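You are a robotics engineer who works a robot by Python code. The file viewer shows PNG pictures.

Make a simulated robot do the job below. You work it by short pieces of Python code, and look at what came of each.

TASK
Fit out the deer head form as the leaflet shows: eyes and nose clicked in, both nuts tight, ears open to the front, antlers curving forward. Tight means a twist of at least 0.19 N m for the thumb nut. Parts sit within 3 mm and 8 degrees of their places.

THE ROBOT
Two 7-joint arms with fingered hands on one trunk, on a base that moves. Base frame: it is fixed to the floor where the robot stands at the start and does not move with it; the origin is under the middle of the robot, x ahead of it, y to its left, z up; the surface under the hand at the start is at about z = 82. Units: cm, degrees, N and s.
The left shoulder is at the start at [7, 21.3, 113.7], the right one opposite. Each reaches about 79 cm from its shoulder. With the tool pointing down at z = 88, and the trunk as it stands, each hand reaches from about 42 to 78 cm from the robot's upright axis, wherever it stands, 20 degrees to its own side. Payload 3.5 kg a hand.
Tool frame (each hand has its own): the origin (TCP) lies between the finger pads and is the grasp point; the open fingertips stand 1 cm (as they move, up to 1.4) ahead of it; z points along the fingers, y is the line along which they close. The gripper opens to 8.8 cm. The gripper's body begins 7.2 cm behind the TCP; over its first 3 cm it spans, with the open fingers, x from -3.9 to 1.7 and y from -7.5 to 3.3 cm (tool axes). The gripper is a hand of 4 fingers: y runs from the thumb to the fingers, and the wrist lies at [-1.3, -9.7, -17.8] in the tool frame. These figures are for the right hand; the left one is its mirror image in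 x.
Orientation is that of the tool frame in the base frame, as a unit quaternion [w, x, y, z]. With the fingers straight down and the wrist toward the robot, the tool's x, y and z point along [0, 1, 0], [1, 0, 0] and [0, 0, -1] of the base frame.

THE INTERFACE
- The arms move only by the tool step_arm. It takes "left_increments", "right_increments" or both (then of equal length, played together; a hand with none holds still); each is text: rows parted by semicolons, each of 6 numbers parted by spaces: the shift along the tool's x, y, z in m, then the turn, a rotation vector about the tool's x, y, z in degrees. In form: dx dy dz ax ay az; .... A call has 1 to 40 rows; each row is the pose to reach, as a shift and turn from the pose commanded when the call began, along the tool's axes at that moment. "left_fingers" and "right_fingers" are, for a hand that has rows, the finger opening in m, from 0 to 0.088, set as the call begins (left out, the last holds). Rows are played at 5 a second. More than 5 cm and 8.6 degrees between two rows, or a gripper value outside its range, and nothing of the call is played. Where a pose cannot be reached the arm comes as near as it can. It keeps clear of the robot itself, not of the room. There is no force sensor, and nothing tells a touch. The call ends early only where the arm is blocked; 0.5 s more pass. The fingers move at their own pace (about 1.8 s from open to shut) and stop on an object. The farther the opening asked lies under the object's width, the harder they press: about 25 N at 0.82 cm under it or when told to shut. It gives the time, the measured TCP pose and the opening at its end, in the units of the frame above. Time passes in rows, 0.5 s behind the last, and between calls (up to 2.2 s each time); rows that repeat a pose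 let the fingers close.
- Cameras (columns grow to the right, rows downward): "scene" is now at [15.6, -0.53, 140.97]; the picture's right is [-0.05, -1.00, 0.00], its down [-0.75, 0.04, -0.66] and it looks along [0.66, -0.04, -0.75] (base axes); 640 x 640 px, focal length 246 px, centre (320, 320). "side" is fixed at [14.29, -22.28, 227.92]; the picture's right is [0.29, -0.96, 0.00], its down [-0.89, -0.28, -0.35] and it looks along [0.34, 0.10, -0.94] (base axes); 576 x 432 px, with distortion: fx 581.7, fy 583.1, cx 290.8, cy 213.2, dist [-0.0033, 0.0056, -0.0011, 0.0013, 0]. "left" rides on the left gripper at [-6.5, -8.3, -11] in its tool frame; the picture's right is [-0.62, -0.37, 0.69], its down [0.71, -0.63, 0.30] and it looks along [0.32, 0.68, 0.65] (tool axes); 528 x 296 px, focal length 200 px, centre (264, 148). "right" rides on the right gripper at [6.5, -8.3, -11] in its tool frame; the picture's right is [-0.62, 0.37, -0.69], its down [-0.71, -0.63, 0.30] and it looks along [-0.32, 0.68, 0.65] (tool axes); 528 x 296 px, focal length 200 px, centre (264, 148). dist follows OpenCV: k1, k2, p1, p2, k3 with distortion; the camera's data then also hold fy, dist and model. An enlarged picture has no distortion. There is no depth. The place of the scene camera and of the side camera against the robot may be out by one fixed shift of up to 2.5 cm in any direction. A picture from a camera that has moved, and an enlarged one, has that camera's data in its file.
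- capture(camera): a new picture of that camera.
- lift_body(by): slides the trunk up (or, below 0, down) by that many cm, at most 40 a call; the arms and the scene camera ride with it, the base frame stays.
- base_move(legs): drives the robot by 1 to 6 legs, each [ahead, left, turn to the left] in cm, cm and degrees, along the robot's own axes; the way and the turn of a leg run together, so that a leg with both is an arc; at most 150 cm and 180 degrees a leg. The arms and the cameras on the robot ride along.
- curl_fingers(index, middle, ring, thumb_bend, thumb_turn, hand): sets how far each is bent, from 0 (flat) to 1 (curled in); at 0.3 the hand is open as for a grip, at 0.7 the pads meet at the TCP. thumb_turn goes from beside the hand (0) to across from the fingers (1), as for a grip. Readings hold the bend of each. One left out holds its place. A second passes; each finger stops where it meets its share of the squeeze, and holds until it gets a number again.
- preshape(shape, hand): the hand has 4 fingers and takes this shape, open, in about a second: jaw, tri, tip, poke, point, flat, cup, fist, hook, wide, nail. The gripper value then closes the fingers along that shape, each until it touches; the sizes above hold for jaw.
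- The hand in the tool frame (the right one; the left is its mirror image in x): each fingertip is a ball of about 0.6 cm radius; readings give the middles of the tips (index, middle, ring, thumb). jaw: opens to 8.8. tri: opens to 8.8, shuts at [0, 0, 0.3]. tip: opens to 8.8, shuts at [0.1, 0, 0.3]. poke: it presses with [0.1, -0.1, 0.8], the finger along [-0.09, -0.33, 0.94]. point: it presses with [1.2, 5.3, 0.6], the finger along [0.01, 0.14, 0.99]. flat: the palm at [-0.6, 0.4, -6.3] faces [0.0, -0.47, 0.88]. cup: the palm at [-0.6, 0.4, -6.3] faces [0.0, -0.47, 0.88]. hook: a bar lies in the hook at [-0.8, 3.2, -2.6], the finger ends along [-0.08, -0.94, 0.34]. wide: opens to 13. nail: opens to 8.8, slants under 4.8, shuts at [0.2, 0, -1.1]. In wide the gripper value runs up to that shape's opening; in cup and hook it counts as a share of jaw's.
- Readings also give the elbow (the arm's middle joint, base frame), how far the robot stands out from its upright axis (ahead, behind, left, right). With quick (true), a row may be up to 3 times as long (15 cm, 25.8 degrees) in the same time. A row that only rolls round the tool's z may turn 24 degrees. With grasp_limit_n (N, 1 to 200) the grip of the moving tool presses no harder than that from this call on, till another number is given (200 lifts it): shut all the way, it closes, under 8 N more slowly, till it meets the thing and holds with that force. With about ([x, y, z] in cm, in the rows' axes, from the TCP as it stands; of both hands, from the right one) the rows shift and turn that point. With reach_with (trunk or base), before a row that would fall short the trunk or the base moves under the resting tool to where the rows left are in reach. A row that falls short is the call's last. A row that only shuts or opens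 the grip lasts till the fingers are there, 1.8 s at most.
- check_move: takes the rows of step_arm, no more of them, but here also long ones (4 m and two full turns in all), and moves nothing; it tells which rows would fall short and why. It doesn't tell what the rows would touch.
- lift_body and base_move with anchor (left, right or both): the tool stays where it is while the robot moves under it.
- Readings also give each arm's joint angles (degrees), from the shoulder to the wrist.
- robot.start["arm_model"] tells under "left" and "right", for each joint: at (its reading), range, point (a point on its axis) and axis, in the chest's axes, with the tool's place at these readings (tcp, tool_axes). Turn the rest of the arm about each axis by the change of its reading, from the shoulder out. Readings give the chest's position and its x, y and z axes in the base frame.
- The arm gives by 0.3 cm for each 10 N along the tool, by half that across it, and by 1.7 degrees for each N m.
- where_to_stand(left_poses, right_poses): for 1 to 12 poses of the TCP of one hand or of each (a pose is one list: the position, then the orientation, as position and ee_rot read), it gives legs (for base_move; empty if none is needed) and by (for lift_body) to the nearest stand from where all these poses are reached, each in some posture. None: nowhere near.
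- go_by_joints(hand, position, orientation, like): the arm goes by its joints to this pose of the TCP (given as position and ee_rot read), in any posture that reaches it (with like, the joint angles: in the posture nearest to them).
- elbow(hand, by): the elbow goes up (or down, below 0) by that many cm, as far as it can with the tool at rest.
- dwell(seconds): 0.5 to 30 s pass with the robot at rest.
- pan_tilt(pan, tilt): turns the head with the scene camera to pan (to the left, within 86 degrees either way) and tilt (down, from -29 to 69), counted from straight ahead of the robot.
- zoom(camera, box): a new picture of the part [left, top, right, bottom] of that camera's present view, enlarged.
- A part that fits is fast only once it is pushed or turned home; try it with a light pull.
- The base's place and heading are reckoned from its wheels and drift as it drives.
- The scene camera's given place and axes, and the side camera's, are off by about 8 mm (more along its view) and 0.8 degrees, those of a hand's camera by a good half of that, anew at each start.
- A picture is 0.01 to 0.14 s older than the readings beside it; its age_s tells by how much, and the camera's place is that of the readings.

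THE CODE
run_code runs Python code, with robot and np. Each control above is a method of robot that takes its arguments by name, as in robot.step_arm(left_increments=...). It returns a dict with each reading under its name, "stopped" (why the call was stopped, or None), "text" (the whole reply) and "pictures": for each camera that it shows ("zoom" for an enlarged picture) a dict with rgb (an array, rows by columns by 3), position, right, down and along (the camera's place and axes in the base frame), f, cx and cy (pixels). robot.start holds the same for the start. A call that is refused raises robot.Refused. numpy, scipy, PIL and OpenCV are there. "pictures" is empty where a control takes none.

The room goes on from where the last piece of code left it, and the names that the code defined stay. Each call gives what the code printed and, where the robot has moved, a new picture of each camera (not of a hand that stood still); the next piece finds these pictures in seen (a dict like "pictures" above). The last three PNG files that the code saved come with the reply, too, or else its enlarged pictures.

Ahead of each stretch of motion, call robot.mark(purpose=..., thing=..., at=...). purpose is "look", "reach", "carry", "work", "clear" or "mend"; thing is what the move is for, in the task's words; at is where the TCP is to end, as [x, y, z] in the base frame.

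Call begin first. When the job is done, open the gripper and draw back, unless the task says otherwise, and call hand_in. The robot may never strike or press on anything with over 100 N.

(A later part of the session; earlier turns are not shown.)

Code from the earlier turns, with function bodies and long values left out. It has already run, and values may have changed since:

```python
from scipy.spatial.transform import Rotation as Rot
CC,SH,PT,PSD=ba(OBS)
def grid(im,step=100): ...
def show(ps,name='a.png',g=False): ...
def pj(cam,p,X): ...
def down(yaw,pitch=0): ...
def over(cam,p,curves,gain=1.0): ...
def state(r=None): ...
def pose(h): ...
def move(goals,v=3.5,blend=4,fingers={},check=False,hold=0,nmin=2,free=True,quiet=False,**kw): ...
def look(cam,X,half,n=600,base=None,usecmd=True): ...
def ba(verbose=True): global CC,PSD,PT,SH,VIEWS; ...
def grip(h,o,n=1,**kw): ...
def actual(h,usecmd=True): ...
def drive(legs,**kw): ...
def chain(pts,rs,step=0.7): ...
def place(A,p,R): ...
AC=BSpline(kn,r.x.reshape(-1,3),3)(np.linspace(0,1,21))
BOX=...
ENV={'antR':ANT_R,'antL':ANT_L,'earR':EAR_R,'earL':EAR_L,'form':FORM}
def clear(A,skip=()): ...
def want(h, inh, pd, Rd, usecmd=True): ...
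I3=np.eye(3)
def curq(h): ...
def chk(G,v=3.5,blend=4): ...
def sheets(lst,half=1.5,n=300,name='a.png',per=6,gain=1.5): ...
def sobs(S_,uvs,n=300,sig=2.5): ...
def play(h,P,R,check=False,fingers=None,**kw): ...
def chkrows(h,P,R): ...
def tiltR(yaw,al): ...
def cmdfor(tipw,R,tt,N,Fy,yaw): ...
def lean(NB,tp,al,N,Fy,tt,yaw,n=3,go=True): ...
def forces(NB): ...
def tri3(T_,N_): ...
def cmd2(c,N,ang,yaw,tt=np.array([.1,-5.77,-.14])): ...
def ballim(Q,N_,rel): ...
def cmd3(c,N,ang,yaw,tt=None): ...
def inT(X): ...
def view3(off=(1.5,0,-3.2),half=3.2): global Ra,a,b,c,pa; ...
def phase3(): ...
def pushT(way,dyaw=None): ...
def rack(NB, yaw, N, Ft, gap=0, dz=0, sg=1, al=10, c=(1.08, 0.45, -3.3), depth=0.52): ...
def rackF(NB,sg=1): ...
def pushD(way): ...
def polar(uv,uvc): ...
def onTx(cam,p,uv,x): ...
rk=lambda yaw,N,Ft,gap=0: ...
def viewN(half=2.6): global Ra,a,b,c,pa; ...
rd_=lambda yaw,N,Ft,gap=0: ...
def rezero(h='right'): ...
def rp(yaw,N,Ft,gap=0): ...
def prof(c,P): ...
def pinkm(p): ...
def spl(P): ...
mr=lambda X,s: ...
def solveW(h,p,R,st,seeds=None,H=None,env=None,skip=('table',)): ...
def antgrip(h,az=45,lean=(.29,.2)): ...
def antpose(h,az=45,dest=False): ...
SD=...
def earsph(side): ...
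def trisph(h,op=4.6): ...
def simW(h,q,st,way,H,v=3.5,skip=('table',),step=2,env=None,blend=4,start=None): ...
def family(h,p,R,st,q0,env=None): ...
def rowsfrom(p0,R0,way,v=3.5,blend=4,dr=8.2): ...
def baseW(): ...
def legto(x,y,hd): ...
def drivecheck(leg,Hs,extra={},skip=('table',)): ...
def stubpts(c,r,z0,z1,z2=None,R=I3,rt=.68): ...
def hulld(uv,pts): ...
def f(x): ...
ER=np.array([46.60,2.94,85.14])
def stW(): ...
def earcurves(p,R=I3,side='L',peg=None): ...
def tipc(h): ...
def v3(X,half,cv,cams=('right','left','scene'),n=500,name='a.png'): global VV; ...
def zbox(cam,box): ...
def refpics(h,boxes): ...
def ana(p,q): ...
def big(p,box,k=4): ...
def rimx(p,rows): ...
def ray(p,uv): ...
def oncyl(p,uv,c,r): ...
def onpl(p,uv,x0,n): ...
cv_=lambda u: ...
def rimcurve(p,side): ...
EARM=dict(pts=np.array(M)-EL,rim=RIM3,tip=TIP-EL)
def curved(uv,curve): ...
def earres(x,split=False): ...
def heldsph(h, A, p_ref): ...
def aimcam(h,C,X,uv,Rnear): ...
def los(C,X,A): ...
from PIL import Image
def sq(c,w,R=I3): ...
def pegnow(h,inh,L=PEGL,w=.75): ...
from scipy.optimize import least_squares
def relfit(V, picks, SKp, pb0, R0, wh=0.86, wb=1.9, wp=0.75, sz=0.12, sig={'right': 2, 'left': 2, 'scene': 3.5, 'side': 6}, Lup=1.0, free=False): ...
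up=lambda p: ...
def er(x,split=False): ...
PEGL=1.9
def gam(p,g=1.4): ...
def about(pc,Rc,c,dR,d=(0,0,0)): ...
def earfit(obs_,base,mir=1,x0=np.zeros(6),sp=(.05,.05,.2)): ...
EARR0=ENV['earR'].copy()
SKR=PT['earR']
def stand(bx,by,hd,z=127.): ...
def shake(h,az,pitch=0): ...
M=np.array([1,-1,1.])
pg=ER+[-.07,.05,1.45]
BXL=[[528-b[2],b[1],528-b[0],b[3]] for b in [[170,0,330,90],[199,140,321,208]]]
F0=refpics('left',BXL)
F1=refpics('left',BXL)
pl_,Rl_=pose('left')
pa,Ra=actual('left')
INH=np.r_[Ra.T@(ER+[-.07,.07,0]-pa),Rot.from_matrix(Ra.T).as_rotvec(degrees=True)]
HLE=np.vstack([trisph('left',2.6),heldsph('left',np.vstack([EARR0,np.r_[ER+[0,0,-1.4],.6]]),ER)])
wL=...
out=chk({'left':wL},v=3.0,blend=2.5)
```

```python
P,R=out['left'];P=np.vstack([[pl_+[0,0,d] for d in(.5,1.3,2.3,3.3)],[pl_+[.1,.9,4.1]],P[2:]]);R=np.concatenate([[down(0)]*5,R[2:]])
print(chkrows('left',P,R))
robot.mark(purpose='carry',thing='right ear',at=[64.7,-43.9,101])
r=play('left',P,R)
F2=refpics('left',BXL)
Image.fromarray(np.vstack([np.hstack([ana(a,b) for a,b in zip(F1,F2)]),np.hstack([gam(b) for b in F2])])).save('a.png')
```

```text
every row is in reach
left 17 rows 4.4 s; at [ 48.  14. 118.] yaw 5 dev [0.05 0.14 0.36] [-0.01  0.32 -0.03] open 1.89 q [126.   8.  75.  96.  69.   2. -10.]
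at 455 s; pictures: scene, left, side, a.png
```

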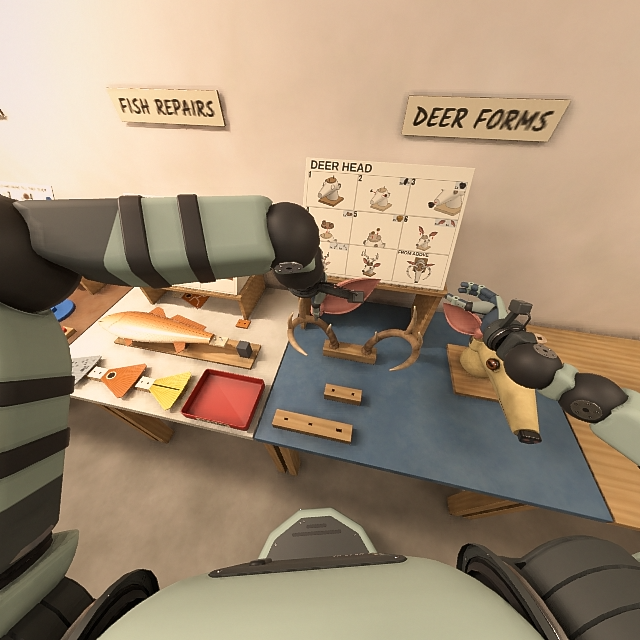

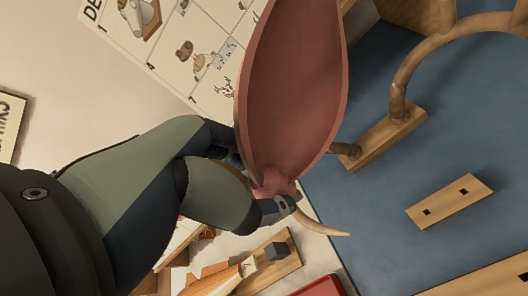

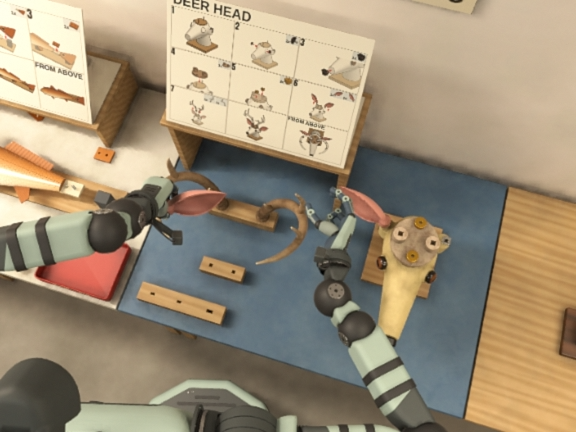

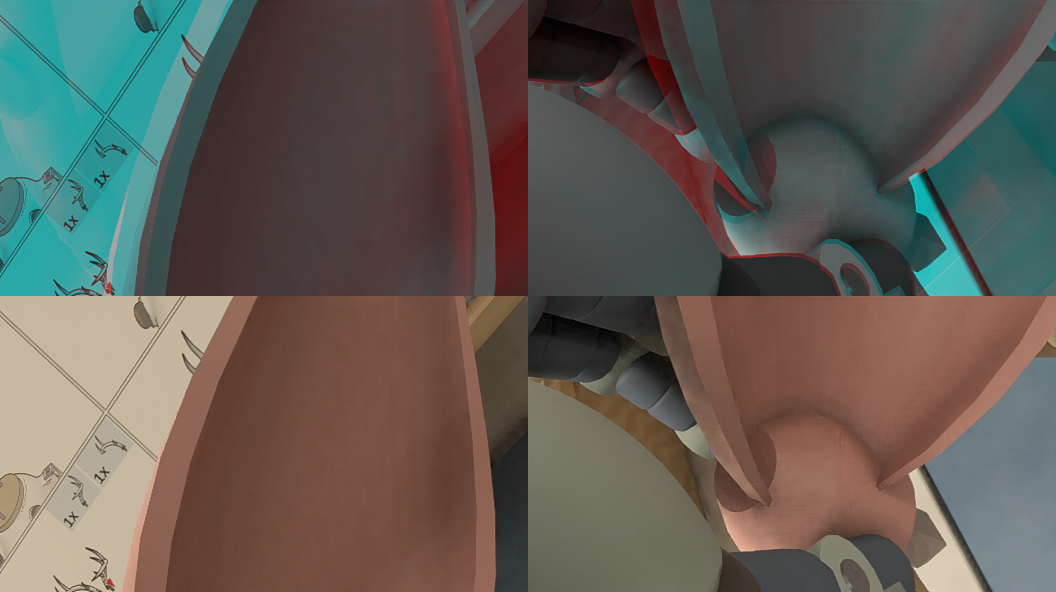

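```python
print(np.round(AC,2) if not isinstance(AC,dict) else AC);print(np.round(ENV['antR'],1)[::2])
AB=np.array([62.45,.4,85.7])
G1=look('left',AB+[0,-1.5,5],7,700);G2=look('scene',AB+[0,-1.5,5],7,700)
show([grid(over('left',G1,[AC,AB],1.4)),grid(over('scene',G2,[AC,AB],1.4))])
G3=look('left',AB+[-5,-5,12],16,700);G4=look('scene',AB+[-5,-5,12],16,700)
show([grid(over('left',G3,[AC,AB],1.4)),grid(over('scene',G4,[AC,AB],1.4))],'b.png')
```

```text
[[ 62.38   0.4   86.19]
 [ 63.06   0.04  88.49]
 [ 63.62  -0.75  90.38]
 [ 64.05  -1.85  91.9 ]
 [ 64.33  -3.11  93.15]
 [ 64.44  -4.41  94.18]
 [ 64.38  -5.63  95.06]
 [ 64.13  -6.76  95.83]
 [ 63.7   -7.79  96.5 ]
 [ 63.07  -8.74  97.1 ]
 [ 62.25  -9.6   97.66]
 [ 61.22 -10.38  98.19]
 [ 60.01 -11.02  98.7 ]
 [ 58.63 -11.48  99.21]
 [ 57.07 -11.72  99.7 ]
 [ 55.37 -11.68 100.18]
 [ 53.53 -11.3  100.67]
 [ 51.62 -10.49 101.14]
 [ 49.68  -9.12 101.6 ]
 [ 47.79  -7.1  102.03]
 [ 45.99  -4.3  102.44]]
[[ 62.4   0.4  86.2   1.7]
 [ 62.8   0.2  87.7   1.6]
 [ 63.2  -0.2  89.1   1.5]
 [ 63.6  -0.8  90.4   1.3]
 [ 64.1  -1.8  91.9   1.3]
 [ 64.3  -3.1  93.1   1.3]
 [ 64.4  -4.4  94.2   1.2]
 [ 64.4  -5.6  95.1   1.2]
 [ 63.7  -7.8  96.5   1.2]
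 [ 62.2  -9.6  97.7   1.2]
 [ 60.6 -10.7  98.4   1.1]
 [ 59.3 -11.3  99.    1.1]
 [ 57.8 -11.6  99.5   1. ]
 [ 56.2 -11.7  99.9   1. ]
 [ 54.5 -11.5 100.4   1. ]
 [ 52.9 -11.  100.8   0.9]
 [ 51.6 -10.5 101.1   0.9]
 [ 50.3  -9.6 101.4   0.8]
 [ 49.2  -8.6 101.7   0.7]
 [ 48.3  -7.6 101.9   0.6]
 [ 47.3  -6.4 102.1   0.5]
 [ 46.4  -5.  102.3   0.4]
 [ 63.6  -1.6  91.8   0.9]
 [ 63.   -1.6  93.2   0.8]
 [ 62.4  -1.6  94.5   0.7]
 [ 61.9  -1.4  96.1   0.6]
 [ 61.6  -0.9  97.8   0.3]
 [ 61.3 -10.4  99.2   0.9]
 [ 61.4 -10.4 100.8   0.9]
 [ 61.4 -10.5 102.2   0.9]
 [ 61.6 -10.5 103.8   0.8]
 [ 61.6 -10.3 105.2   0.7]
 [ 61.5  -9.8 106.6   0.6]
 [ 61.5  -9.4 108.    0.5]
 [ 61.4  -9.  109.4   0.4]
 [ 54.3 -11.5 100.5   0.8]
 [ 54.4 -11.5 102.1   0.8]
 [ 54.5 -11.4 103.7   0.7]
 [ 54.6 -11.2 105.2   0.6]
 [ 54.5 -10.7 106.5   0.5]
 [ 54.4 -10.2 107.9   0.4]]
at 455 s; pictures: a.png, b.png
```

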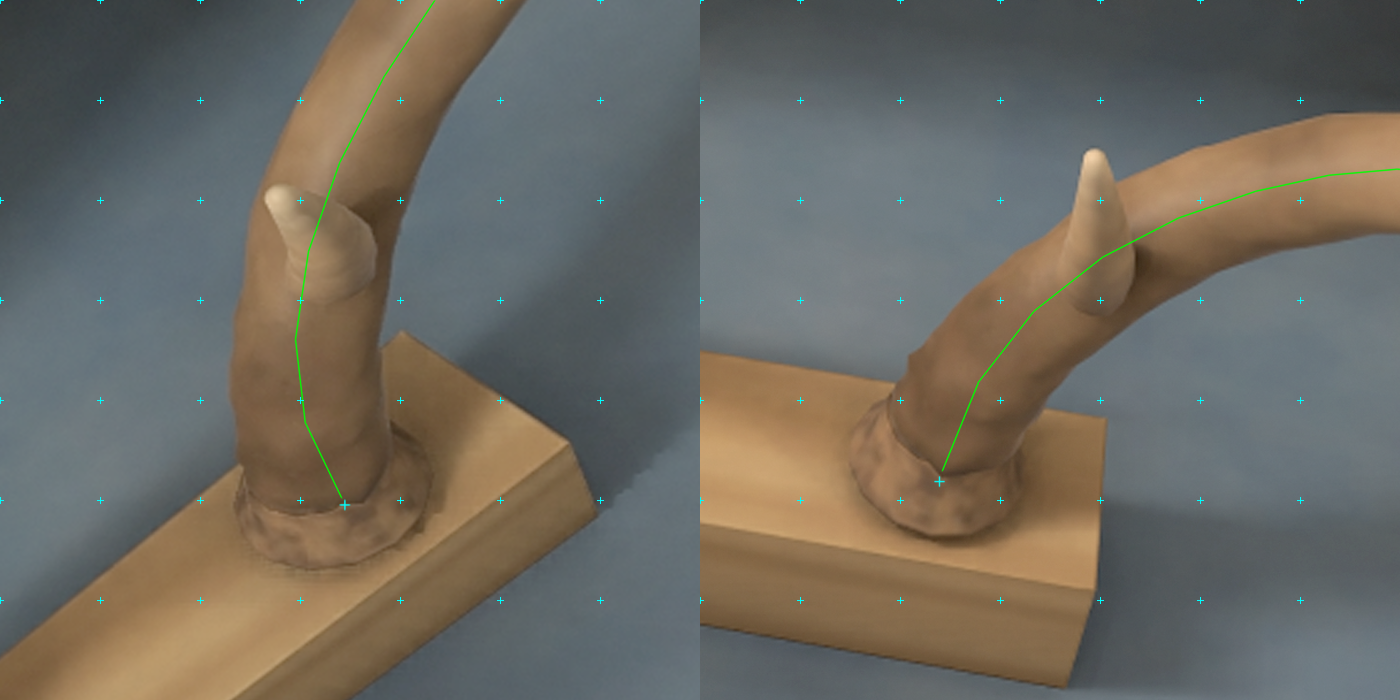

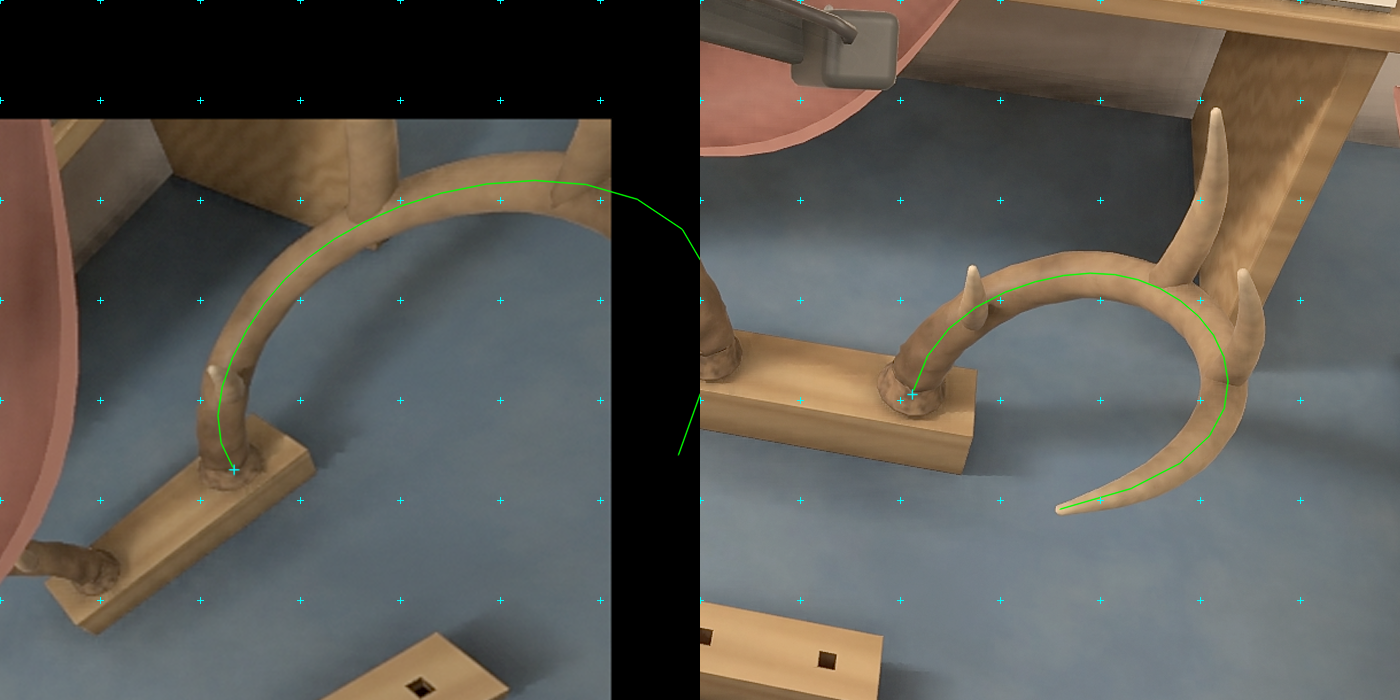

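```python
ANTR0=ENV['antR'].copy();ANTL0=ENV['antL'].copy()
ENV['earR']=EARR0+np.r_[SKR+[0,0,-.14]-ER,0]
def fingerch(b):
    K=[0,.3,.7,1.];a1=np.interp(b,K,[62,33,3,-7]);a2=np.interp(b,K,[0,-18,-27,-105]);a3=np.interp(b,K,[0,-10,-17,-38])
    P=[np.array([2.4,-6.5])];a=0
    for L,d in zip((3.6,2.1,1.6),(a1,a2,a3)):
        a+=d;P.append(P[-1]+L*np.array([np.sin(np.radians(a)),np.cos(np.radians(a))]))
    return np.array(P)
print([np.round(fingerch(b)[-1],2) for b in(.3,.7,.93,1)])
def powsph(h,b,tho=8.8):
    W=np.array([-1.3,-9.7,-17.8]);a=np.array([0,.605,.796]);o=tho/2+.65
    L=[np.array([np.r_[W,3.9],np.r_[W+4.5*a,4.1]]),
       chain([W+8*a+[1,0,0],W+12*a+[1.5,.3,-.3],[.5,1.8,-7]],[2.6,2.0,1.2],1.2),chain([W+8*a+[-.5,0,0],W+12*a+[-.8,.3,-.3],[-2.5,1.8,-7]],[2.4,1.8,1.2],1.2),
       chain([[0,-3,-8.5],[0,-2.5-o*.45,-5.2],[0,-1.6-o*.7,-2.2],[0,-o,.2]],[2,1.3,.9,.7],1),
       chain([W+5*a+[3,0,0],[5,-8.5,-14.5],[7,-9.3,-12]],[1.3,1.1,1.1],1.2),np.array([[7,-9.3,-12,2.3]])]
    F=fingerch(b)
    for x in(.6,-.9,-2.35): L.append(chain(np.c_[[x]*4,F],[.85,.8,.7,.62],.8))
    A=np.vstack(L)
    if h=='left':A[:,0]*=-1
    return A
def antpose2(h,az,dest=False,lean=(.29,.2),zc=88.9,cy=-.15,cz=-4.85):
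    s=1 if h=='right' else -1;R=antgrip(h,az,lean);c=np.array([np.interp(zc,AC[:6,2],AC[:6,0]),6.02+s*(6.02-np.interp(zc,AC[:6,2],AC[:6,1])),zc])
    if dest: c=c+DEST[h]
    return c-R@np.array([-.9*s,cy,cz]),R
DEST={'left':PT['bossR']-np.array([62.45,.4,85.7]),'right':PT['bossL']-np.array([62.45,11.64,85.7])}
def top(c,n=3): return [(k,round(float(v),1)) for k,v in sorted(c.items(),key=lambda a:a[1])[:n]]
print(BOX['arack'],np.round(ENV['plate'],1)[-8:])
for az in(45,55,65,75,85):
    pp,Rp=antpose2('left',az);pq,Rq=antpose2('left',az,True)
    print(az,'pick open',top(clear(place(powsph('left',.3),pp,Rp))),'shut',top(clear(place(powsph('left',.93,4),pp,Rp),('antR',))),'| put shut',top(clear(place(powsph('left',.93,4),pq,Rq))),'open',top(clear(place(powsph('left',.3),pq,Rq))))
    for st in (stand(8,-35,-15),stand(8,-33,-10),stand(8,-30,-10),stand(8,-30,-20)):
        a_=solveW('left',pp,Rp,st,SD['left'],skip=('table',));b_=solveW('left',pq,Rq,st,SD['left'],skip=('table',));print('    ',st,a_ and (a_[0],a_[1],a_[3]),b_ and (b_[0],b_[1],b_[3]))
```

```text
[array([5.04, 0.14]), array([0.68, 0.22]), array([-1.31, -3.87]), array([-0.79, -5.1 ])]
([60.45, -3.05, 81], [64.95, 15.05, 85.65]) [[ 59.2 -41.2 103.2   0.8]
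 [ 60.7 -41.4 103.2   0.8]
 [ 62.2 -41.2 103.2   0.8]
 [ 63.5 -40.5 103.2   0.8]
 [ 64.6 -39.4 103.2   0.8]
 [ 65.3 -38.1 103.2   0.8]
 [ 65.5 -36.6 103.2   0.8]
 [ 56.7 -36.6 104.8   1.5]]
45 pick open [('antR', -0.3), ('arack', 0.9), ('table', 3.2)] shut [('arack', 0.4), ('erack', 3.7), ('table', 4.2)] | put shut [('plate', 0.7), ('earR', 2.3), ('form', 2.9)] open [('plate', 1.4), ('form', 1.6), ('earR', 2.9)]
     (8.3, -34.9, 127.0, -15) (28, array([ 46.,  68.,  60.,  79., -56.,  21.,  -7.]), np.float64(4.9)) (26, array([ 79.,  32.,  75., 115.,  -9.,  89.,  -2.]), np.float64(8.5))
     (8.3, -32.9, 127.0, -10) (22, array([ 71.,  51.,  20.,  77., -62.,  37.,   6.]), np.float64(4.9)) (28, array([ 76.,  22.,  79., 107.,  -8.,  87.,  -6.]), np.float64(7.9))
     (8.3, -29.9, 127.0, -10) (32, array([ 51.,  60.,  60.,  83., -52.,  26., -14.]), np.float64(4.9)) (27, array([ 74.,  16.,  81., 102.,  -8.,  88.,  -7.]), np.float64(7.3))
     (8.3, -29.9, 127.0, -20) (24, array([ 40.,  70.,  65.,  86., -60.,  27., -13.]), np.float64(4.9)) (21, array([ 77.,  29.,  77., 111., -11.,  94.,  -5.]), np.float64(7.0))
55 pick open [('antR', -0.3), ('arack', 0.8), ('table', 2.9)] shut [('arack', 0.4), ('table', 4.1), ('erack', 4.2)] | put shut [('plate', 0.8), ('earR', 2.8), ('form', 2.8)] open [('plate', 1.3), ('form', 1.9), ('ftop', 3.0)]
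     (8.3, -34.9, 127.0, -15) (30, array([ 47.,  69.,  59.,  74., -54.,   7.,  -2.]), np.float64(5.3)) (29, array([101.,  23.,  61., 115.,  52.,  71.,  73.]), np.float64(8.8))
     (8.3, -32.9, 127.0, -10) (26, array([ 66.,  58.,  32.,  73., -58.,  16.,   4.]), np.float64(4.6)) (36, array([100.,  14.,  62., 108.,  47.,  68.,  68.]), np.float64(8.8))
     (8.3, -29.9, 127.0, -10) (35, array([ 54.,  62.,  57.,  80., -49.,  12.,  -8.]), np.float64(4.4)) (33, array([ 97.,  10.,  67., 102.,  50.,  68.,  67.]), np.float64(8.8))
     (8.3, -29.9, 127.0, -20) (27, array([ 43.,  72.,  61.,  82., -57.,  14.,  -7.]), np.float64(4.1)) (29, array([ 76.,  35.,  79., 115.,  -8.,  81.,  -3.]), np.float64(6.8))
65 pick open [('antR', -0.3), ('arack', 0.8), ('table', 2.8)] shut [('arack', 0.3), ('table', 4.0), ('erack', 4.8)] | put shut [('plate', 0.8), ('form', 2.7), ('earR', 3.6)] open [('plate', 1.3), ('form', 2.1), ('ftop', 3.0)]
     (8.3, -34.9, 127.0, -15) (30, array([ 45.,  69.,  61.,  66., -54.,  -8.,   3.]), np.float64(4.0)) (25, array([111.,  27.,  40., 119.,  -1.,  62.,  37.]), np.float64(8.5))
     (8.3, -32.9, 127.0, -10) (36, array([ 53.,  63.,  58.,  69., -48.,  -6.,  -0.]), np.float64(3.6)) (32, array([106.,  20.,  49., 112.,   7.,  60.,  40.]), np.float64(8.5))
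     (8.3, -29.9, 127.0, -10) (37, array([ 55.,  62.,  56.,  74., -47.,  -2.,  -4.]), np.float64(2.6)) (37, array([103.,  15.,  54., 107.,  15.,  60.,  45.]), np.float64(8.5))
     (8.3, -29.9, 127.0, -20) (28, array([ 43.,  72.,  60.,  77., -56.,   0.,  -2.]), np.float64(2.3)) (28, array([110.,  23.,  46., 116.,  20.,  65.,  56.]), np.float64(8.5))
75 pick open [('antR', -0.3), ('arack', 0.6), ('table', 2.7)] shut [('arack', 0.2), ('table', 4.0), ('antL', 4.6)] | put shut [('plate', 0.9), ('form', 2.4), ('earR', 3.6)] open [('plate', 1.2), ('form', 2.3), ('earR', 2.4)]
     (8.3, -34.9, 127.0, -15) (30, array([ 39.,  66.,  70.,  56., -54., -24.,   8.]), np.float64(2.8)) (26, array([102.,  39.,  46., 118., -15.,  48.,  13.]), np.float64(8.3))
     (8.3, -32.9, 127.0, -10) (36, array([ 49.,  61.,  62.,  60., -48., -22.,   4.]), np.float64(2.2)) (33, array([101.,  28.,  50., 111.,  -9.,  47.,  20.]), np.float64(8.3))
     (8.3, -29.9, 127.0, -10) (37, array([ 53.,  61.,  59.,  66., -47., -17.,   1.]), np.float64(1.1)) (37, array([101.,  22.,  52., 107.,  -5.,  48.,  25.]), np.float64(8.3))
     (8.3, -29.9, 127.0, -20) (28, array([ 40.,  71.,  64.,  69., -56., -14.,   3.]), np.float64(0.7)) (27, array([105.,  34.,  44., 117., -11.,  54.,  23.]), np.float64(8.3))
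85 pick open [('antR', -0.3), ('arack', 0.5), ('table', 2.7)] shut [('arack', 0.1), ('antL', 2.8), ('table', 3.9)] | put shut [('plate', 0.9), ('form', 2.2), ('earR', 3.4)] open [('plate', 1.2), ('earR', 1.4), ('form', 2.2)]
     (8.3, -34.9, 127.0, -15) (32, array([ 30.,  61.,  87.,  43., -52., -45.,  11.]), np.float64(2.7)) (29, array([ 99.,  44.,  50., 115., -16.,  32.,   8.]), np.float64(8.4))
     (8.3, -32.9, 127.0, -10) (33, array([ 44.,  57.,  70.,  46., -51., -39.,  11.]), np.float64(1.7)) (35, array([ 97.,  33.,  54., 109., -13.,  32.,  12.]), np.float64(8.4))
     (8.3, -29.9, 127.0, -10) (37, array([ 49.,  58.,  66.,  56., -47., -33.,   5.]), np.float64(0.1)) (38, array([ 97.,  28.,  55., 106., -11.,  34.,  16.]), np.float64(8.4))
     (8.3, -29.9, 127.0, -20) (29, array([ 33.,  68.,  75.,  58., -55., -31.,   8.]), np.float64(-0.3)) (29, array([ 99.,  41.,  50., 115., -16.,  38.,  11.]), np.float64(8.4))
at 455 s; pictures: none, as the robot has not moved
```

```python
leg=legto(8,-34,-12);print(leg)
ENV_ER=ENV.pop('earR')
drivecheck(leg,{'left':HLE,'right':trisph('right',4.6)})
```

```text
[9.24, -37.91, -27.55]
{('left', 'antR'): (6.0, np.float64(0.43))}
end {'left': array([ 57.58, -47.73, 118.  ]), 'right': array([ 53.02, -78.06, 119.  ])}
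at 455 s; pictures: none, as the robot has not moved
```

```python
r=drive([leg]);state();print(baseW())
```

```text
base [7.65, -34.02, -11.4]
left [ 57.95 -46.58 118.  ] z [0.0, 0.0, -1.0] y [0.932, -0.363, 0.0] open 1.85 q [126.2, 8.2, 75.4, 96.4, 69.3, 1.9, -10.3] elb [42.91, -17.56, 144.08]
right [ 54.05 -77.   119.  ] z [0.904, 0.405, -0.138] y [0.393, -0.914, -0.105] open 4.59 q [146.6, 98.1, 24.8, 130.8, 1.3, 39.7, -6.1] elb [5.14, -85.06, 122.96]
t 458.6 stopped None base [7.65, -34.02, -11.4] chest [8.0, -34.24, 127.15]
(np.float64(8.188187851705298), np.float64(-34.260852732030024), np.float64(-11.15139295068466))
at 459 s; pictures: scene, right, left, side
```

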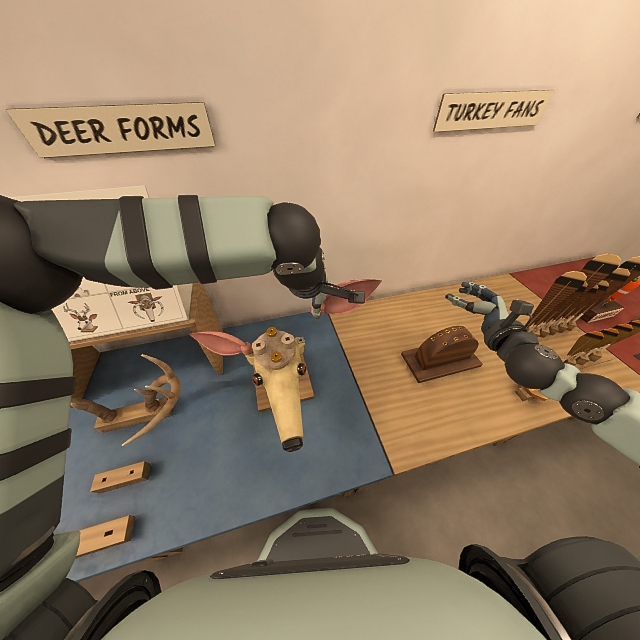

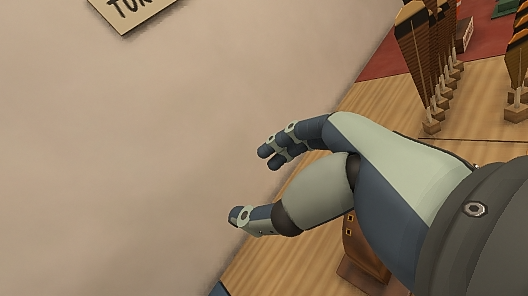

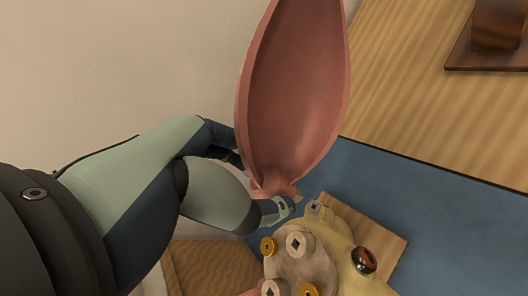

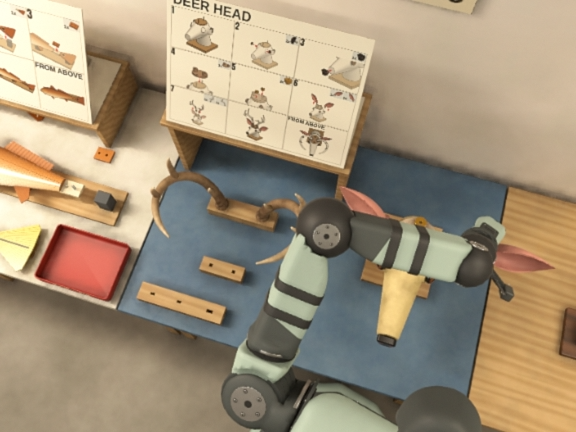

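```python
print(list(PT))
SS=sheets([('scene','bossL'),('scene','bossR'),('scene','erackFR'),('scene','erackFL'),('scene','arackFR'),('scene','rackFR'),('left','bossL'),('left','bossR'),('left','earR')],2.2,n=300,per=5)
```

```text
['L0i', 'L0m', 'L0r', 'L0t', 'R0i', 'R0m', 'R0r', 'R0t', 'antLt1', 'antLt2', 'antLt3', 'antLtip', 'antRt1', 'antRt2', 'antRt3', 'antRtip', 'arackBR', 'arackFL', 'arackFR', 'baseBL', 'baseBR', 'baseFL', 'baseFR', 'earL', 'earLtip', 'earR', 'earRtip', 'erackFL', 'erackFR', 'eyeL', 'eyeR', 'nosL', 'nosR', 'nose', 'nut1', 'nut2', 'plH1', 'plH2', 'plS1', 'plS2', 'pupil1', 'pupil2', 'rackBL', 'rackBR', 'rackFL', 'rackFR', 'shelfR', 'studB_bot', 'studB_top', 'studF_bot', 'studF_top', 'L1i', 'L1m', 'R2i', 'R2t', 'hole1', 'p1H1', 'p1H2', 'p1S2', 'bossL', 'bossR']
at 459 s; pictures: a.png
```

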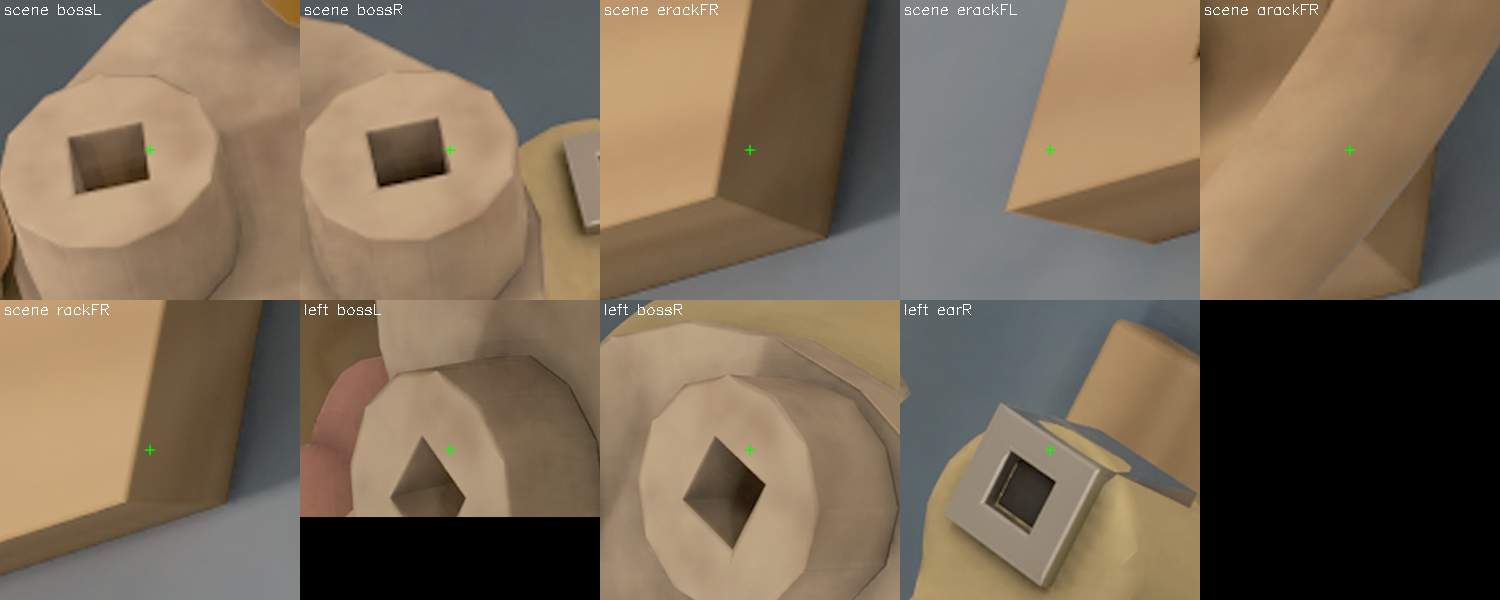

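```python
old={k:PT[k].copy() for k in('earR','earL','bossL','bossR')}
sobs(SS,[(109,159),(408,153),(717,196),(1006,209),None,(127,501),(428,497),(724,492),(1018,492)])
ba(False);print(baseW(),{k:np.round(PT[k]-old[k],2) for k in old})
for ((cam,k),p_),uv in zip(SS,[(109,159),(408,153),(717,196),(1006,209),None,(127,501),(428,497),(724,492),(1018,492)]):
    if uv: print(cam,k,np.round(pj(cam,p_,PT[k])[0]-np.array(uv)%300,1))
state()
F3=refpics('left',BXL)
p,R,cv=pegnow('left',INH,PEGL,.79);tipw=p+R@(EARM['tip']*M)
B1=look('scene',tipw,2.5,400);B2=look('side',tipw,2.5,400)
A1=look('left',p+[0,0,1.],2.6,700)
im1=np.vstack([grid(over('scene',B1,[tipw],1.3))[25:375],grid(over('side',B2,[tipw],1.3))[25:375]])
Image.fromarray(np.hstack([im1,grid(over('left',A1,list((EARM['pts']*M)@R.T+p)+cv,1.3))])).save('a.png')
Image.fromarray(np.vstack([np.hstack([ana(a,b) for a,b in zip(F2,F3)]),np.hstack([gam(b) for b in F3])])).save('b.png')
```

```text
rms 0.52 stand [ 0.56 -0.14 -0.6 ] [0.11 0.14 0.11]
  out arackFL ('left', 0) [-3.1  -0.77]
  out R0t ('right', 0) [ 0.35 -2.66]
  out baseFL ('left', 8.4) [-4.23 -0.39]
(np.float64(8.210546864945876), np.float64(-34.155130839357575), np.float64(-12.003623233479018)) {'earR': array([-0.01,  0.  ,  0.01]), 'earL': array([-0.01,  0.  ,  0.01]), 'bossL': array([-0.01,  0.01,  0.02]), 'bossR': array([-0.01,  0.01,  0.02])}
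scene bossL [-0.4 -0.1]
scene bossR [0.3 0.2]
scene erackFR [-0.6 -0.3]
scene erackFL [0.8 0.9]
scene rackFR [-0.4 -0.5]
left bossL [ 0.3 -0.3]
left bossR [-0.4 -0.9]
left earR [0.4 0.8]
left [ 57.78 -47.21 118.  ] z [0.0, 0.0, -1.0] y [0.926, -0.377, 0.0] open 1.85 q [126.2, 8.2, 75.4, 96.4, 69.3, 1.9, -10.3] elb [42.91, -17.56, 144.08]
right [ 53.43 -77.58 119.  ] z [0.91, 0.391, -0.138] y [0.379, -0.919, -0.105] open 4.59 q [146.6, 98.1, 24.8, 130.8, 1.3, 39.7, -6.1] elb [5.14, -85.06, 122.96]
t 458.6 stopped None base [7.65, -34.02, -11.4] chest [8.0, -34.24, 127.15]
at 459 s; pictures: a.png, b.png
```

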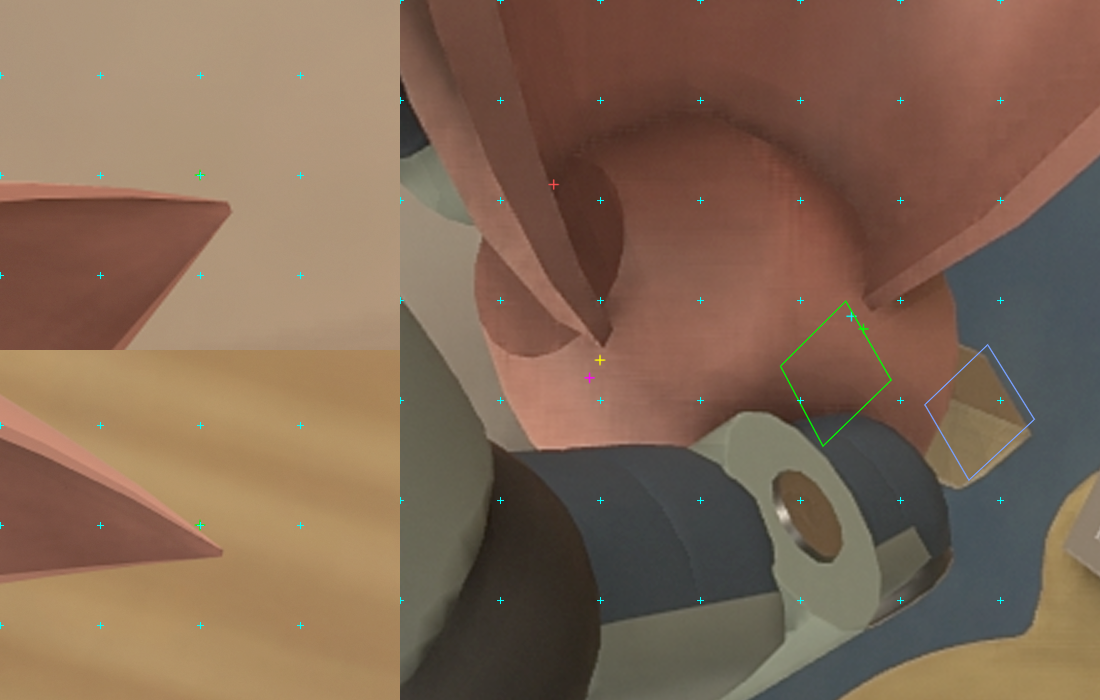

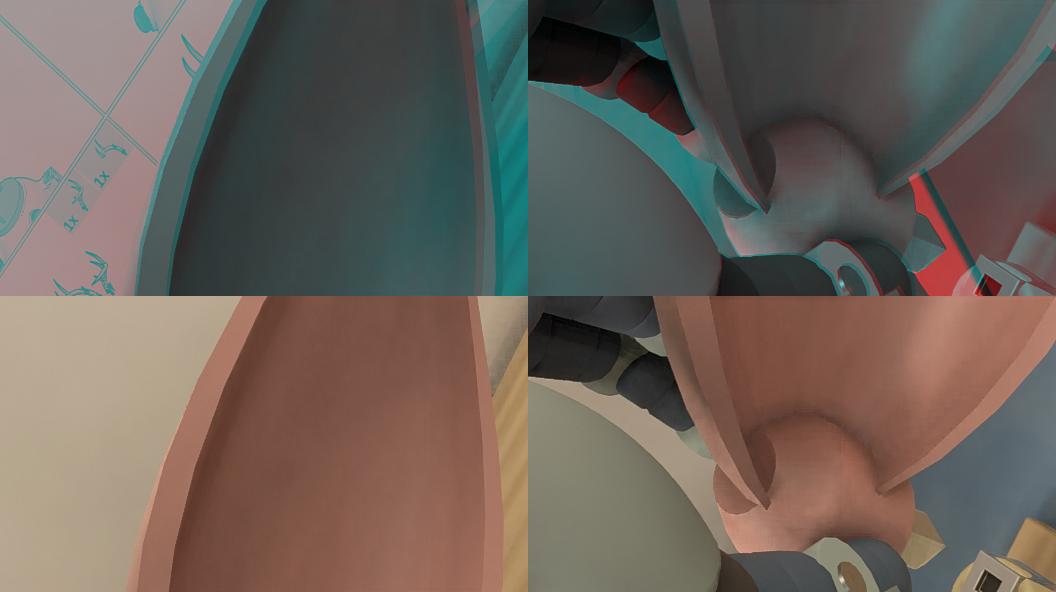

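```python
RC4=[rimcurve(F3[0],-1),rimcurve(F3[0],0)];print(RC4[0][::8,0],RC4[1][::8,0])
p0_,R0_,_=pegnow('left',INH)
def er(x,split=False):
    R=Rot.from_rotvec(np.radians(x[3:6])).as_matrix()@R0_;T=lambda X:(np.atleast_2d(X)*M)@R.T+p0_+x[:3];w,L=.39,1.89
    r1=(pj('left',A1,T(EARM['pts'][:4]))-np.array([(473,311),(463,298),(202,348),(213,331)])).ravel()/3
    r2=np.concatenate([curved(pj('left',F3[0],T(c_[3:-6:4])),cc) for c_,cc in zip(EARM['rim'],RC4)])/4
    r3=np.r_[pj('scene',B1,T(EARM['tip']))[0]-(229,231),pj('side',B2,T(EARM['tip']))[0]-(222,227)]/10
    r4=(pj('left',A1,T([[-w,w,-L],[-w,-w,-L],[w,w,-L]]))-np.array([(631,433),(559,488),(586,355)])).ravel()/3
    if split: return r1,r2,r3,r4
    return np.r_[r1,r2,r3,r4,x[:3]/.3]
s=least_squares(er,np.zeros(6));print(np.round(s.x,3),np.round(np.sqrt(np.diag(np.linalg.inv(s.jac.T@s.jac))),2))
for r_ in er(s.x,True): print(np.round(r_,1))
Rn=Rot.from_rotvec(np.radians(s.x[3:6])).as_matrix()@R0_;pn=p0_+s.x[:3]
pa,Ra=actual('left');INH=np.r_[Ra.T@(pn-pa),Rot.from_matrix(Ra.T@Rn).as_rotvec(degrees=True)];print(INH)
SKR=PT['earR'].copy()
pc,Rc_=want('left',INH,SKR+[-.1,0,PEGL+1.0],I3);print(pc,Rc_)
wL=[(pc+[-1.5,-1,7],Rc_),(pc,Rc_)]
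ql=simW('left',curq('left'),stW(),wL,HLE,start=pose('left'),step=1,blend=4,v=3.0)
print(top(clear(place(trisph('left',2.6),pc+[0,0,-3.1],Rc_))),top(clear(place(trisph('left',4.6),pc+[0,0,-3.1],Rc_))))
```

```text
[476.5 484.5 491.5 496.5 501.5 502.5 501.5] [240.5 215.5 191.5 171.5 153.5 138.5 128.5]
[-0.04 -0.04  0.05  3.7   0.14  0.33] [0.03 0.01 0.04 0.19 0.3  0.36]
[ 0.6  0.8  0.2  0.5 -0.3 -0.4 -0.3 -0.5]
[-0.  -0.1 -0.  -0.1  0.1  0.1  0.  -0.1 -0.1 -0.2 -0.1  0.4  0.1 -0.   0.   0.3 -0.3 -0.2 -0.2 -0.2]
[ 0.3  0.5  0.2 -0.2]
[-0.5 -1.2  0.9  0.4 -0.5  0.4]
[   0.04   -0.17    1.45 -125.24 -124.41    1.48]
[ 64.68 -43.79 103.94] [[ 0.01  1.    0.03]
 [ 1.   -0.01 -0.06]
 [-0.06  0.03 -1.  ]]
  1 [ 58. -47. 117.] [127.   8.  73.  96.  68.   2.  -9.] err 0.0 mg 16 elb [ 43. -19. 144.] hand plate 9.6 arm leaflet 23.4
  2 [ 59. -47. 116.] [126.   7.  70.  95.  67.   3.  -4.] err 0.0 mg 17 elb [ 44. -19. 144.] hand plate 8.0 arm leaflet 23.2
  3 [ 61. -46. 114.] [124.   5.  67.  94.  67.   5.   1.] err 0.0 mg 17 elb [ 44. -20. 143.] hand plate 6.1 arm leaflet 22.9
  4 [ 62. -45. 112.] [123.   4.  64.  92.  66.   7.   6.] err 0.0 mg 18 elb [ 44. -21. 142.] hand plate 4.5 arm plate 21.0
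  5 [ 63. -45. 110.] [120.   3.  61.  90.  65.   8.   9.] err 0.0 mg 19 elb [ 45. -22. 141.] hand plate 3.3 arm plate 18.6
  6 [ 64. -44. 107.] [117.   2.  58.  90.  62.  11.   9.] err 0.0 mg 22 elb [ 46. -22. 140.] hand plate 2.3 arm plate 15.7
  7 [ 64. -44. 105.] [115.   2.  56.  89.  60.  13.   9.] err 0.0 mg 24 elb [ 46. -22. 138.] hand plate 1.5 arm plate 13.5
  8 [ 65. -44. 104.] [114.   2.  55.  88.  59.  14.   9.] err 0.0 mg 25 elb [ 46. -22. 138.] hand form 0.9 arm plate 12.5
[('plate', 0.4), ('ftop', 0.8), ('form', 0.9)] [('plate', 0.4), ('ftop', 0.8), ('form', 1.5)]
at 459 s; pictures: none, as the robot has not moved
```

```python
r=move({'left':wL},v=3.0)
p,R,cv=pegnow('left',INH,PEGL,.79);print(p+R@[0,0,-PEGL]-SKR)
v3(SKR+[0,0,.7],1.9,[sq(SKR,.86),sq(SKR,1.9)]+cv,cams=('left','scene'),n=700,name='b.png')
show([gam(VV['left']),gam(VV['scene'])],'a.png',g=True)
```

```text
left 8 rows; at [ 64.68 -43.79 103.94] dev(tool) [0.11 0.1  0.15] [-0.32 -0.01  0.27] open 1.77
[-0.04  0.11  1.01]
at 461 s; pictures: scene, left, side, b.png, a.png
```

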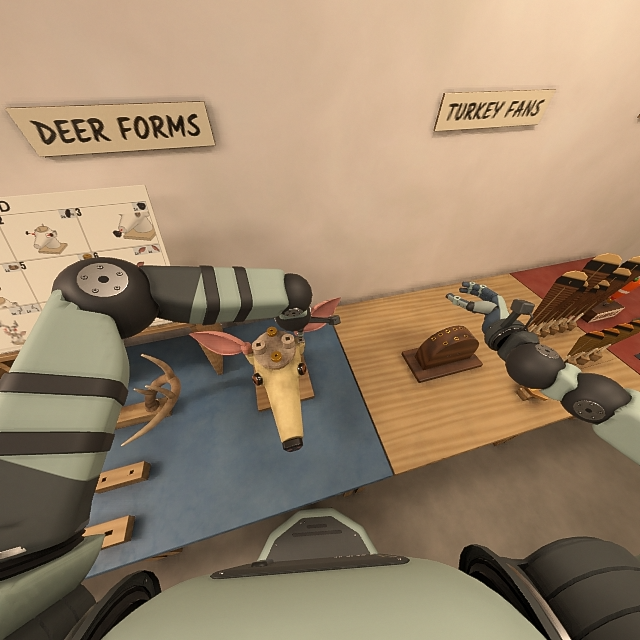

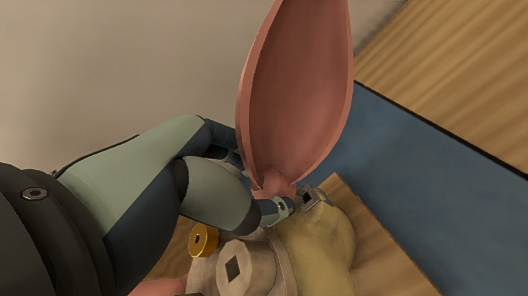

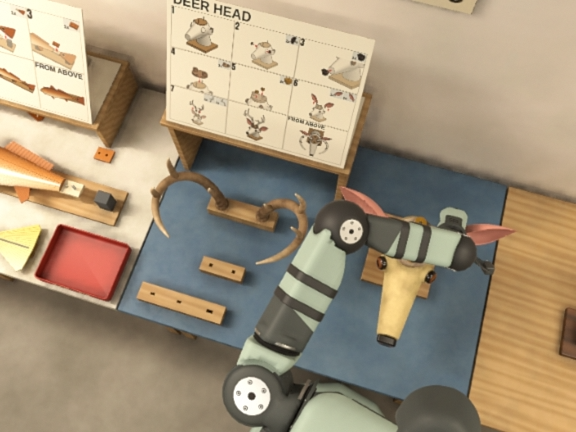

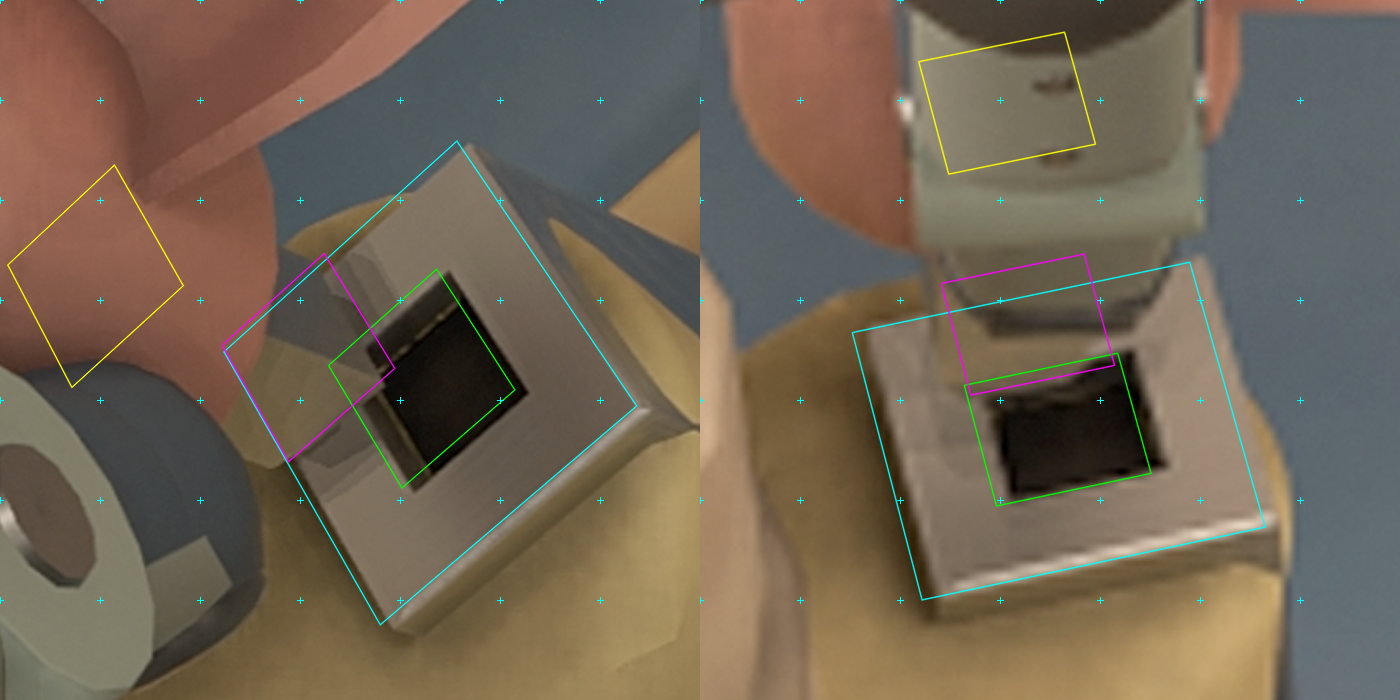

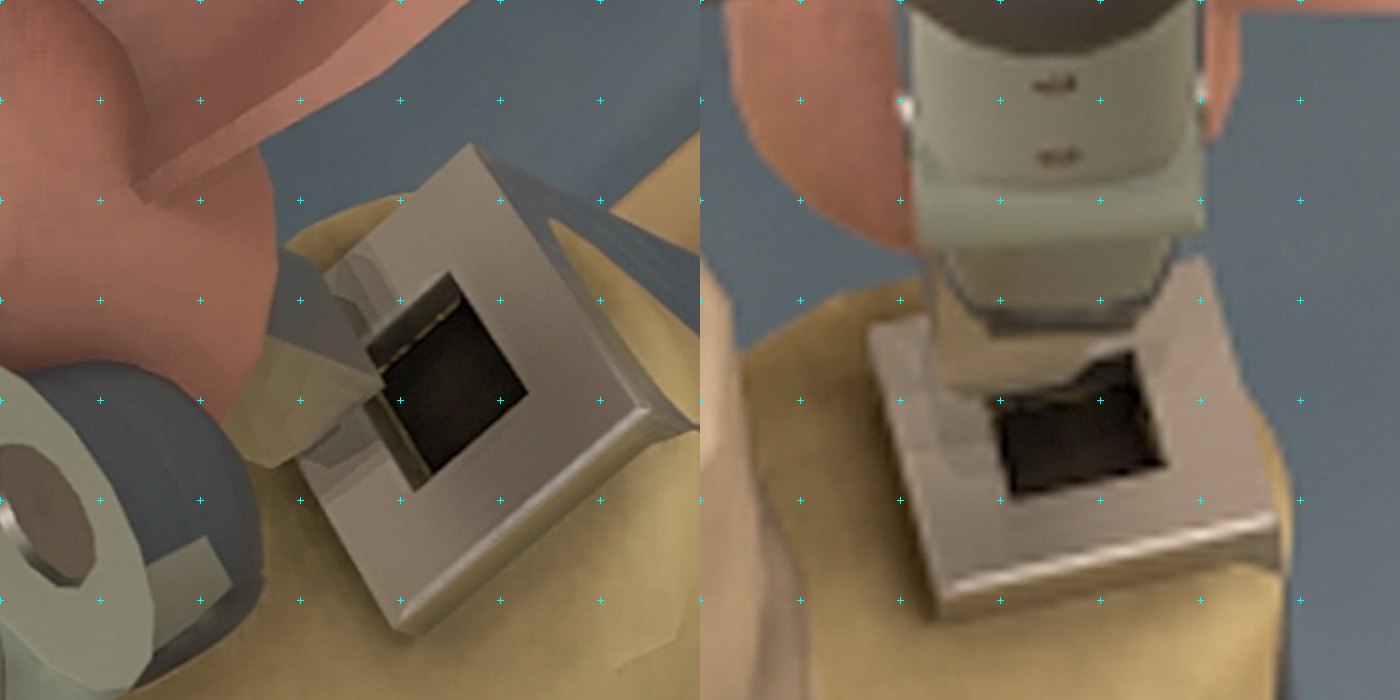

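```python
pk={'left':{'hole':{1:(450,270),2:(528,393),3:(415,492)},'block':{1:(471,144),2:(650,408),3:(394,629)},'peg':{2:(373,380),3:(268,468),1:(316,262)},'edge':{2:(268,336),3:(236,452),1:(285,246)}},
    'scene':{'hole':{1:(435,348),2:(468,466),3:(310,498)},'block':{0:(168,327),1:(503,256),2:(578,517),3:(236,594)},'peg':{3:(240,384)},'edge':{3:(232,300)}}}
off,x=relfit(VV,pk,SKR,p+R@[0,0,-PEGL],R,wp=.79,sz=.2)
F4=refpics('left',BXL);RC4=[rimcurve(F4[0],-1),rimcurve(F4[0],0)];print(RC4[0][::8,0],RC4[1][::8,0])
tipw=p+R@(EARM['tip']*M);B1=look('scene',tipw,2.5,400);B2=look('side',tipw,2.5,400);A1=look('left',p+[0,0,1.],2.6,700)
im1=np.vstack([grid(over('scene',B1,[tipw],1.3))[25:375],grid(over('side',B2,[tipw],1.3))[25:375]])
Image.fromarray(np.hstack([im1,grid(over('left',A1,list((EARM['pts']*M)@R.T+p)+cv,1.3))])).save('a.png')
```

```text
peg-socket [0.12 0.31 0.91] +- [0.02 0.01 0.03] turn [ 0.03  1.11 -2.87] dims [0.87 1.9  0.79 0.05] rms 0.64
[-0.   0.5  0.5 -0.1  0.1 -0.1 -0.5 -0.  -0.   0.3 -0.1 -0.7  1.7 -0.4  0.2 -1.  -1.  -0.2 -0.5  1.   1.3 -0.6 -0.6 -0.4  0.3  0.2  0.6 -0.3 -0.3  0.4 -0.2
  0.6  0.9  0.3 -0.2  0.1 -0.5  0.2  0.4  0.5 -0.5  0.   1.1 -2.3  0.2 -0.   0.1  0. ]
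[491.5 497.5 503.5 508.5 511.5 512.5 510.5] [254.5 228.5 202.5 181.5 161.5 144.5 133.5]
at 461 s; pictures: a.png
```

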